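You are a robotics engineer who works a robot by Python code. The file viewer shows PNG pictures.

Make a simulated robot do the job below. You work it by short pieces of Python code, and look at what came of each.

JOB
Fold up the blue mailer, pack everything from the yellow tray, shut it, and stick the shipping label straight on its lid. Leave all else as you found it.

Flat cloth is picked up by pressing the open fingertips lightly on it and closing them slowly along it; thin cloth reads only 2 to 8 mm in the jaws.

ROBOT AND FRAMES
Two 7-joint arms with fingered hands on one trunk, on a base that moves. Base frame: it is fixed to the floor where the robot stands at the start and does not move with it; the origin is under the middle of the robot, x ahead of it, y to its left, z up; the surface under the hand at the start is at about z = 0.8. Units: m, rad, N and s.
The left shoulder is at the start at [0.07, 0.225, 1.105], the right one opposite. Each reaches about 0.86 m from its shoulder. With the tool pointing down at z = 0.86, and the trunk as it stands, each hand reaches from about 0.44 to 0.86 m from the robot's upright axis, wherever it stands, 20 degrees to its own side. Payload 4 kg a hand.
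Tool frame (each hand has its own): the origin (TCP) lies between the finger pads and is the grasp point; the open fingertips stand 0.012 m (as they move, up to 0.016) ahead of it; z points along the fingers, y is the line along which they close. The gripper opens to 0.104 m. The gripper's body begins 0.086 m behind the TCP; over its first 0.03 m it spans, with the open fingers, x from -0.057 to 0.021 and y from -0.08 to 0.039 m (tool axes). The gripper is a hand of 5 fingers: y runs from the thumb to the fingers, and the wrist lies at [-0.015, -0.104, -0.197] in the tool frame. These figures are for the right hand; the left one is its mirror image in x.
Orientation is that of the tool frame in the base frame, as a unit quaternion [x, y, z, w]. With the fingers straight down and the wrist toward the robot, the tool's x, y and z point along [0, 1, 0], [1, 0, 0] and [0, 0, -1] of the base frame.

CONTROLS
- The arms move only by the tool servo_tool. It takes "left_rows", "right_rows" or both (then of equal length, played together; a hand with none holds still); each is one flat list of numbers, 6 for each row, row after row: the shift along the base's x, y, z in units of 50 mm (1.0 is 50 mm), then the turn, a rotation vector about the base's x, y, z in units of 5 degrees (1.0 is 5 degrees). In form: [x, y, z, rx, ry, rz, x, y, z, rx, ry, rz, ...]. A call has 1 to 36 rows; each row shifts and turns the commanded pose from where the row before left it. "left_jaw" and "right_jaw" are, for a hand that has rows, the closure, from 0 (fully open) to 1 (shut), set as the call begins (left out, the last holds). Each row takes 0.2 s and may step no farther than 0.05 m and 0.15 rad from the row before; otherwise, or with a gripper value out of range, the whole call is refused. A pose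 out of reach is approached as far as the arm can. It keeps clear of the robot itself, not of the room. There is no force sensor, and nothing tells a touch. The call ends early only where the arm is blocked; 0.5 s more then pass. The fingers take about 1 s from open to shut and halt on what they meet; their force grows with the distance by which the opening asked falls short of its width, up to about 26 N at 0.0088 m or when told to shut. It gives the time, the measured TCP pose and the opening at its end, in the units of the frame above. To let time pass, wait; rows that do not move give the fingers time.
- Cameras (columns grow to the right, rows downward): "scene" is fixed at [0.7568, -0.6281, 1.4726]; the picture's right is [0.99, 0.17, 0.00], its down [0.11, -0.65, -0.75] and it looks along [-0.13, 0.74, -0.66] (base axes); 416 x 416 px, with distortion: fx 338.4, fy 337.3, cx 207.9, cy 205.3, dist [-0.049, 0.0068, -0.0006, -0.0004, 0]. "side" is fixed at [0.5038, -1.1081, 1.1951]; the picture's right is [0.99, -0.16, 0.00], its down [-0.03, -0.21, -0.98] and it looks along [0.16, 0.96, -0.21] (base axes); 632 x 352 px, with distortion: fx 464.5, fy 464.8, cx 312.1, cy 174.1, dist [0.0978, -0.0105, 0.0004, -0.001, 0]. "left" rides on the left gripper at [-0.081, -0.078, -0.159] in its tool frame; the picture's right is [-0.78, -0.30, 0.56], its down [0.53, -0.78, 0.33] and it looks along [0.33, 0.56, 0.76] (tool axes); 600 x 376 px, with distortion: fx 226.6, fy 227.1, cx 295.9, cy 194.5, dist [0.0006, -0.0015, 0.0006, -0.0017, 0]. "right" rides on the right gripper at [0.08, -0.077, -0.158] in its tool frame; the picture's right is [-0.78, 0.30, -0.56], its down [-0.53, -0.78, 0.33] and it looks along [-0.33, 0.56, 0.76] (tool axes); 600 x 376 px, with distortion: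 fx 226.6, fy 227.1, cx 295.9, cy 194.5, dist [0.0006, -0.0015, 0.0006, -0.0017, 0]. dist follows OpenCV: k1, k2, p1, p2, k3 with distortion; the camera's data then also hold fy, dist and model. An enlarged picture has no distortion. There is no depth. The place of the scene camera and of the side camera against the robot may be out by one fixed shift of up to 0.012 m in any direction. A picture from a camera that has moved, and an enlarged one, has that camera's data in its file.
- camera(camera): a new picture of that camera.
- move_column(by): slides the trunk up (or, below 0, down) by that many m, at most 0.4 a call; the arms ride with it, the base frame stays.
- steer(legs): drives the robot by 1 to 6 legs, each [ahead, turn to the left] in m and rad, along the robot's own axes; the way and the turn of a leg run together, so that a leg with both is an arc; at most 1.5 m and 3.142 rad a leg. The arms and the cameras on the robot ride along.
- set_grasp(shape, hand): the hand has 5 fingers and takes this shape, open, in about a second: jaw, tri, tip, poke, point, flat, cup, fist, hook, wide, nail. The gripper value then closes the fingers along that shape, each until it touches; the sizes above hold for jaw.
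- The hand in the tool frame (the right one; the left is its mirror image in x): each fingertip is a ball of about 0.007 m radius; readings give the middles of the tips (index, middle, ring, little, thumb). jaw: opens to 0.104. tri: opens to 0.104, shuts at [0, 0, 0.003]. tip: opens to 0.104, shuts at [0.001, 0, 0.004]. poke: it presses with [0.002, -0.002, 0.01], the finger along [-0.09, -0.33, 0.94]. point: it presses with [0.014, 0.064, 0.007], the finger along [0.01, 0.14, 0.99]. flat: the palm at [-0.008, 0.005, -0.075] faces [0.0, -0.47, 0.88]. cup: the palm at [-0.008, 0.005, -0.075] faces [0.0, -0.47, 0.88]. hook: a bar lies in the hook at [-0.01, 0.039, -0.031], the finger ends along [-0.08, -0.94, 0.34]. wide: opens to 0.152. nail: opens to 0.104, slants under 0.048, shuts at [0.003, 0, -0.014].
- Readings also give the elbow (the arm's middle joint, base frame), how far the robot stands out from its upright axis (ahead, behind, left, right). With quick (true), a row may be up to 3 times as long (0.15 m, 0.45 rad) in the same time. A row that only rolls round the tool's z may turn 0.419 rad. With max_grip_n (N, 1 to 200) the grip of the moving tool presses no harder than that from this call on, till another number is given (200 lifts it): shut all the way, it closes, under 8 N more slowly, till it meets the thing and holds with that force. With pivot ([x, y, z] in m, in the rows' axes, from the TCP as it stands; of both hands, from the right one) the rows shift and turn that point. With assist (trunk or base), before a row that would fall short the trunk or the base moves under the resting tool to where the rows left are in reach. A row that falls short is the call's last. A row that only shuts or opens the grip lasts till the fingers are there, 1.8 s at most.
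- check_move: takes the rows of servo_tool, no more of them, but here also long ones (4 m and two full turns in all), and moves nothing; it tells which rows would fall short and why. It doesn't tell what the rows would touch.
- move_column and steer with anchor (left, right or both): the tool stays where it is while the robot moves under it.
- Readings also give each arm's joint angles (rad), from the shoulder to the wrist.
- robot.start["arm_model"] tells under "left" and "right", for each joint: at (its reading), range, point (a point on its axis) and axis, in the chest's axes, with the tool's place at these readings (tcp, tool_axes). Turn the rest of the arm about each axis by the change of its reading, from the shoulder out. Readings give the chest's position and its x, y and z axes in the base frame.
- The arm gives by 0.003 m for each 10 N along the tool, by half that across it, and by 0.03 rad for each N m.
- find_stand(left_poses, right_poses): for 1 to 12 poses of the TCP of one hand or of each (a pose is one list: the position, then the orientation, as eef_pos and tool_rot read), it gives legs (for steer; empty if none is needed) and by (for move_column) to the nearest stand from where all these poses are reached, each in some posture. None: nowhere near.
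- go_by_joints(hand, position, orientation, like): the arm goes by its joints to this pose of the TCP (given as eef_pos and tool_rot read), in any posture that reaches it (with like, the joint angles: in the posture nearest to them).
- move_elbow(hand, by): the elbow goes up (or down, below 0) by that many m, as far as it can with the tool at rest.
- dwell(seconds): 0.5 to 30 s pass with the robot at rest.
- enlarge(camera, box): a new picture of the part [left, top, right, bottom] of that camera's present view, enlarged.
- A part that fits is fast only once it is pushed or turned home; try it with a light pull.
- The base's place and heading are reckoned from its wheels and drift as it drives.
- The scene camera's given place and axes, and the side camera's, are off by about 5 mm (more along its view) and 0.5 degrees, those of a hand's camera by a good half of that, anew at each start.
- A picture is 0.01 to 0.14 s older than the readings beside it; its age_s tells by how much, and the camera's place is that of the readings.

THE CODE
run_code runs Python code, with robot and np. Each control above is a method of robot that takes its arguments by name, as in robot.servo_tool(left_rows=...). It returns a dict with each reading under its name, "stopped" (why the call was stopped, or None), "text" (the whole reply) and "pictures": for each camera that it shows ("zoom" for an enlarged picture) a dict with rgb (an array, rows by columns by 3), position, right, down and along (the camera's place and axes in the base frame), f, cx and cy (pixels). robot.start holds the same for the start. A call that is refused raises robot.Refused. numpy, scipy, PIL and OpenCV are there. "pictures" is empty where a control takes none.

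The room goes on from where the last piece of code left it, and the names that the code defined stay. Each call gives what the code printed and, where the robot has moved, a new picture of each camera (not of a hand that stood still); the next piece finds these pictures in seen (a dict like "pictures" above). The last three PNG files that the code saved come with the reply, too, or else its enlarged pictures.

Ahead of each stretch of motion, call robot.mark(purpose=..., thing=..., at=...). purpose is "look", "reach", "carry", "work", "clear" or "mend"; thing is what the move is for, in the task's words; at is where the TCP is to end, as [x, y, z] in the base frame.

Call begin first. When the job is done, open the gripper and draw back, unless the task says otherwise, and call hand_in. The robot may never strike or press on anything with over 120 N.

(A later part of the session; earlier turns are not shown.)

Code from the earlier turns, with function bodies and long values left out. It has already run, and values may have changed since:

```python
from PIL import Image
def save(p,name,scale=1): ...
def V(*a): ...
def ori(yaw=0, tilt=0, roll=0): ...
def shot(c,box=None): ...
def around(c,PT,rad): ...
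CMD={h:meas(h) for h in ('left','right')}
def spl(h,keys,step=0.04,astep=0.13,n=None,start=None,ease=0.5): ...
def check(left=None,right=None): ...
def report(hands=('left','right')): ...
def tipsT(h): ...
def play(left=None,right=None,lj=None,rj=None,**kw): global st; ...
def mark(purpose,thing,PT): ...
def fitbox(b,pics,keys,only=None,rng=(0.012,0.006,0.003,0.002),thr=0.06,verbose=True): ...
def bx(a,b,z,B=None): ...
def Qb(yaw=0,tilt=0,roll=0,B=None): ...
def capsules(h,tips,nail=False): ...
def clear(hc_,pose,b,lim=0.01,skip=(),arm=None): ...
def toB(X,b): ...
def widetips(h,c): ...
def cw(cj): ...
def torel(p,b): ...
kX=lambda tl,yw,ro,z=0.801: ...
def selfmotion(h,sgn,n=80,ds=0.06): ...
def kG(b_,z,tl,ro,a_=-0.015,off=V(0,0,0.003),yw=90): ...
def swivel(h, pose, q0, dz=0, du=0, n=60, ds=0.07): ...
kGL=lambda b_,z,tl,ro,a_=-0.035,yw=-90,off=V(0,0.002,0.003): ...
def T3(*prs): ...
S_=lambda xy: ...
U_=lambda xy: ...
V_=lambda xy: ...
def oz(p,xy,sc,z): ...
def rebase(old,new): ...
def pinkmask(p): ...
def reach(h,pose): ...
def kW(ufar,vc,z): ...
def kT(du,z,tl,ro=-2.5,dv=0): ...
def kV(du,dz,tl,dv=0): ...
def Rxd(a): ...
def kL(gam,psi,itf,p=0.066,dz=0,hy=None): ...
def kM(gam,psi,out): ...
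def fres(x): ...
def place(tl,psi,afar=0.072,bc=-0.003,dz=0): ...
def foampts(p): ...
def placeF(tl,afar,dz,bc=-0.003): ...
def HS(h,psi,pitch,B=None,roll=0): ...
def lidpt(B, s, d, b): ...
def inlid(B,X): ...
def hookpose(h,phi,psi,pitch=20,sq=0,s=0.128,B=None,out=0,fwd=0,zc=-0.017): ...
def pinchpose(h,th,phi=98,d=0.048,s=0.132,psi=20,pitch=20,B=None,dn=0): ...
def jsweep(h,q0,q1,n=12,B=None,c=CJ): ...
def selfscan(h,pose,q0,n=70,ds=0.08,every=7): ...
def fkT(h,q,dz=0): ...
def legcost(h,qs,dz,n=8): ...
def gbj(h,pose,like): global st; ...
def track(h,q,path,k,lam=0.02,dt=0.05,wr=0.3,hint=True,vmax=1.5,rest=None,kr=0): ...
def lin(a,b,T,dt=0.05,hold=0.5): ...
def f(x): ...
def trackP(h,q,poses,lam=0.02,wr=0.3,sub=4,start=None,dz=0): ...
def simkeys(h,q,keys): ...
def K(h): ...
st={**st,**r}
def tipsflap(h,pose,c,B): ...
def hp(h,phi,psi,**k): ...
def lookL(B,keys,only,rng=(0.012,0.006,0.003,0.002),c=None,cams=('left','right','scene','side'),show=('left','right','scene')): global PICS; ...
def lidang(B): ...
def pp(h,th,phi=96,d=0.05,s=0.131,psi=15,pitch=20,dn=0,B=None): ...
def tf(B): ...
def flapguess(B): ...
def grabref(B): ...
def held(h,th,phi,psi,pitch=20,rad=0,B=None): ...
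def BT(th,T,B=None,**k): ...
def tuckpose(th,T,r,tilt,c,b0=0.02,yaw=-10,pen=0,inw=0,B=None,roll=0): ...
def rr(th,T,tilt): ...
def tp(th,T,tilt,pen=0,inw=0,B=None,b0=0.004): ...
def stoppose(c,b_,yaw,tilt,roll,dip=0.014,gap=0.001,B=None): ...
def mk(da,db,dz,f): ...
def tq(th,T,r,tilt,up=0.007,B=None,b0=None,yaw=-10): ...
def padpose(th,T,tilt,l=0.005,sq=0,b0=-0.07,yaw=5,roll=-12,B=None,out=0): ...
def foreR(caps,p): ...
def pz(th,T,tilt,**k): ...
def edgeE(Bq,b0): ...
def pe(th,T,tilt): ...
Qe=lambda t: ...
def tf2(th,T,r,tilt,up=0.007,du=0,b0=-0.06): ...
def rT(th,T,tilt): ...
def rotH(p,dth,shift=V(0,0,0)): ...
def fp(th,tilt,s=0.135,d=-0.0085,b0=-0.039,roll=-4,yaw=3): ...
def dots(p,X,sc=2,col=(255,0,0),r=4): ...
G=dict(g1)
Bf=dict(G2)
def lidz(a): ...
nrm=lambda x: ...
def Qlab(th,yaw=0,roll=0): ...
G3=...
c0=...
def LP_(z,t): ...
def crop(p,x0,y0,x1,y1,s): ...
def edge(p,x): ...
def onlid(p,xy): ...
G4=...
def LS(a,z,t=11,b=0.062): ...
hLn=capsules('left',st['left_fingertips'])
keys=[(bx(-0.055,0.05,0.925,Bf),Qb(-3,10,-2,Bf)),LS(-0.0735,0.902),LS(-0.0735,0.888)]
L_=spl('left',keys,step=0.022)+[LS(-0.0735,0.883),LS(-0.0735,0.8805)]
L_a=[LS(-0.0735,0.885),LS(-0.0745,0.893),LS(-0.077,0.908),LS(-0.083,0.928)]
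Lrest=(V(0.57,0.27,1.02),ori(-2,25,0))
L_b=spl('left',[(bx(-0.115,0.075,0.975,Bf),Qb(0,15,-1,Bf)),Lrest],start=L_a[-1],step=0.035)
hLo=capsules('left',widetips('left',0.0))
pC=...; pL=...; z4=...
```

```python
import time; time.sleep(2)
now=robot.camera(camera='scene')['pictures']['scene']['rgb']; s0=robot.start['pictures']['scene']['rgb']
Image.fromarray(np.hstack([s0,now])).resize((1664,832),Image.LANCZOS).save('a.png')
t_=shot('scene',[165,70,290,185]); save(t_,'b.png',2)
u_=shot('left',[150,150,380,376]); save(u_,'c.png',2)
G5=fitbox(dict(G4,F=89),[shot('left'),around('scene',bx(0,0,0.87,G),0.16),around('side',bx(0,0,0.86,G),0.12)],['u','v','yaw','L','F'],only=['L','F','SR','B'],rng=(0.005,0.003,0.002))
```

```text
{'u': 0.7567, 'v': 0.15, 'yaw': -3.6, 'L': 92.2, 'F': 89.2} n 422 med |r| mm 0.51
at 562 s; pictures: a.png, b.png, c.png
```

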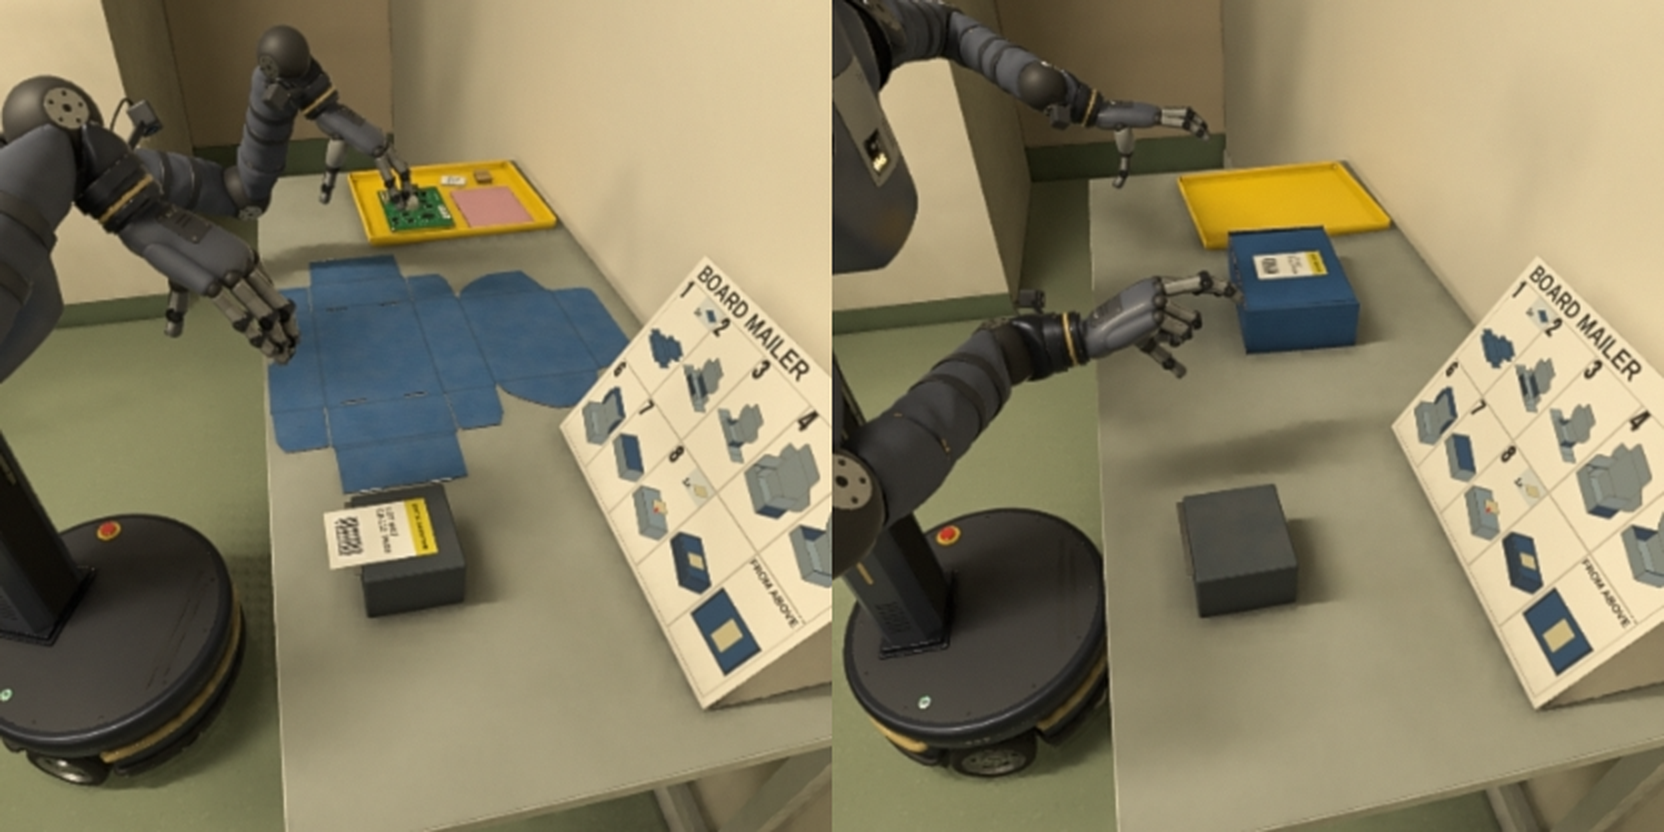

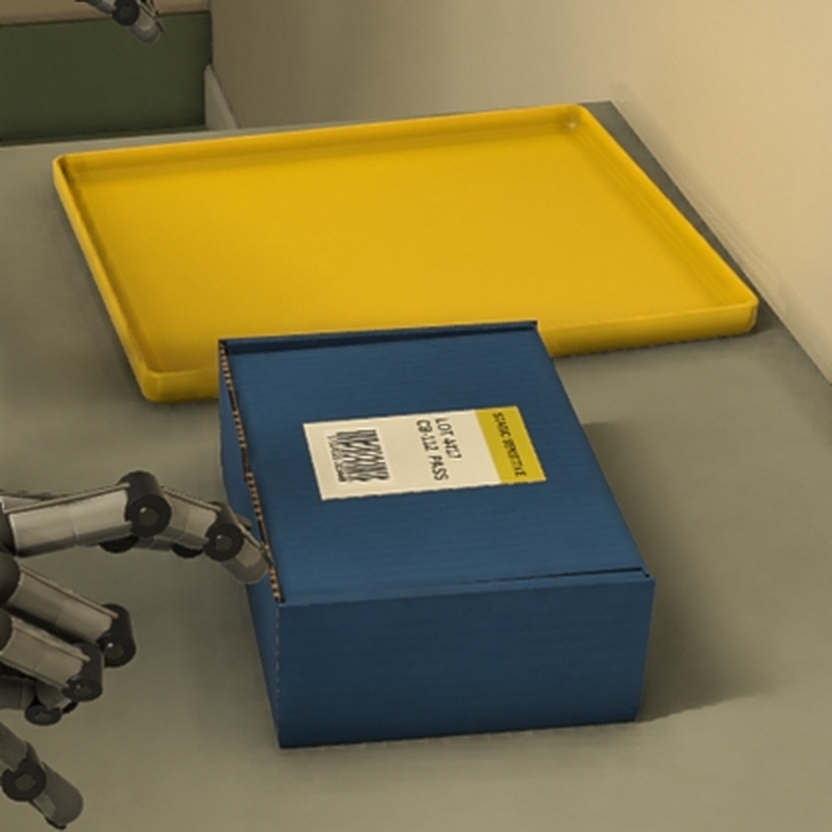

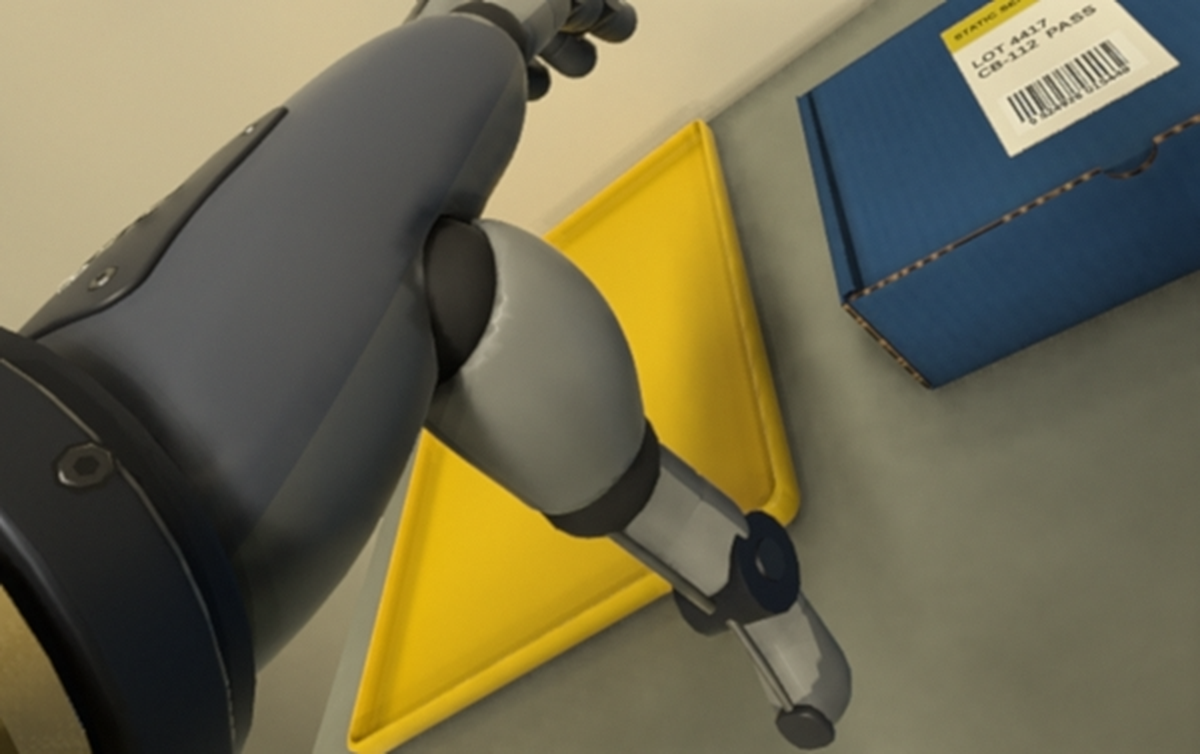

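Request:
hand_in()

```text
Handed in.
```

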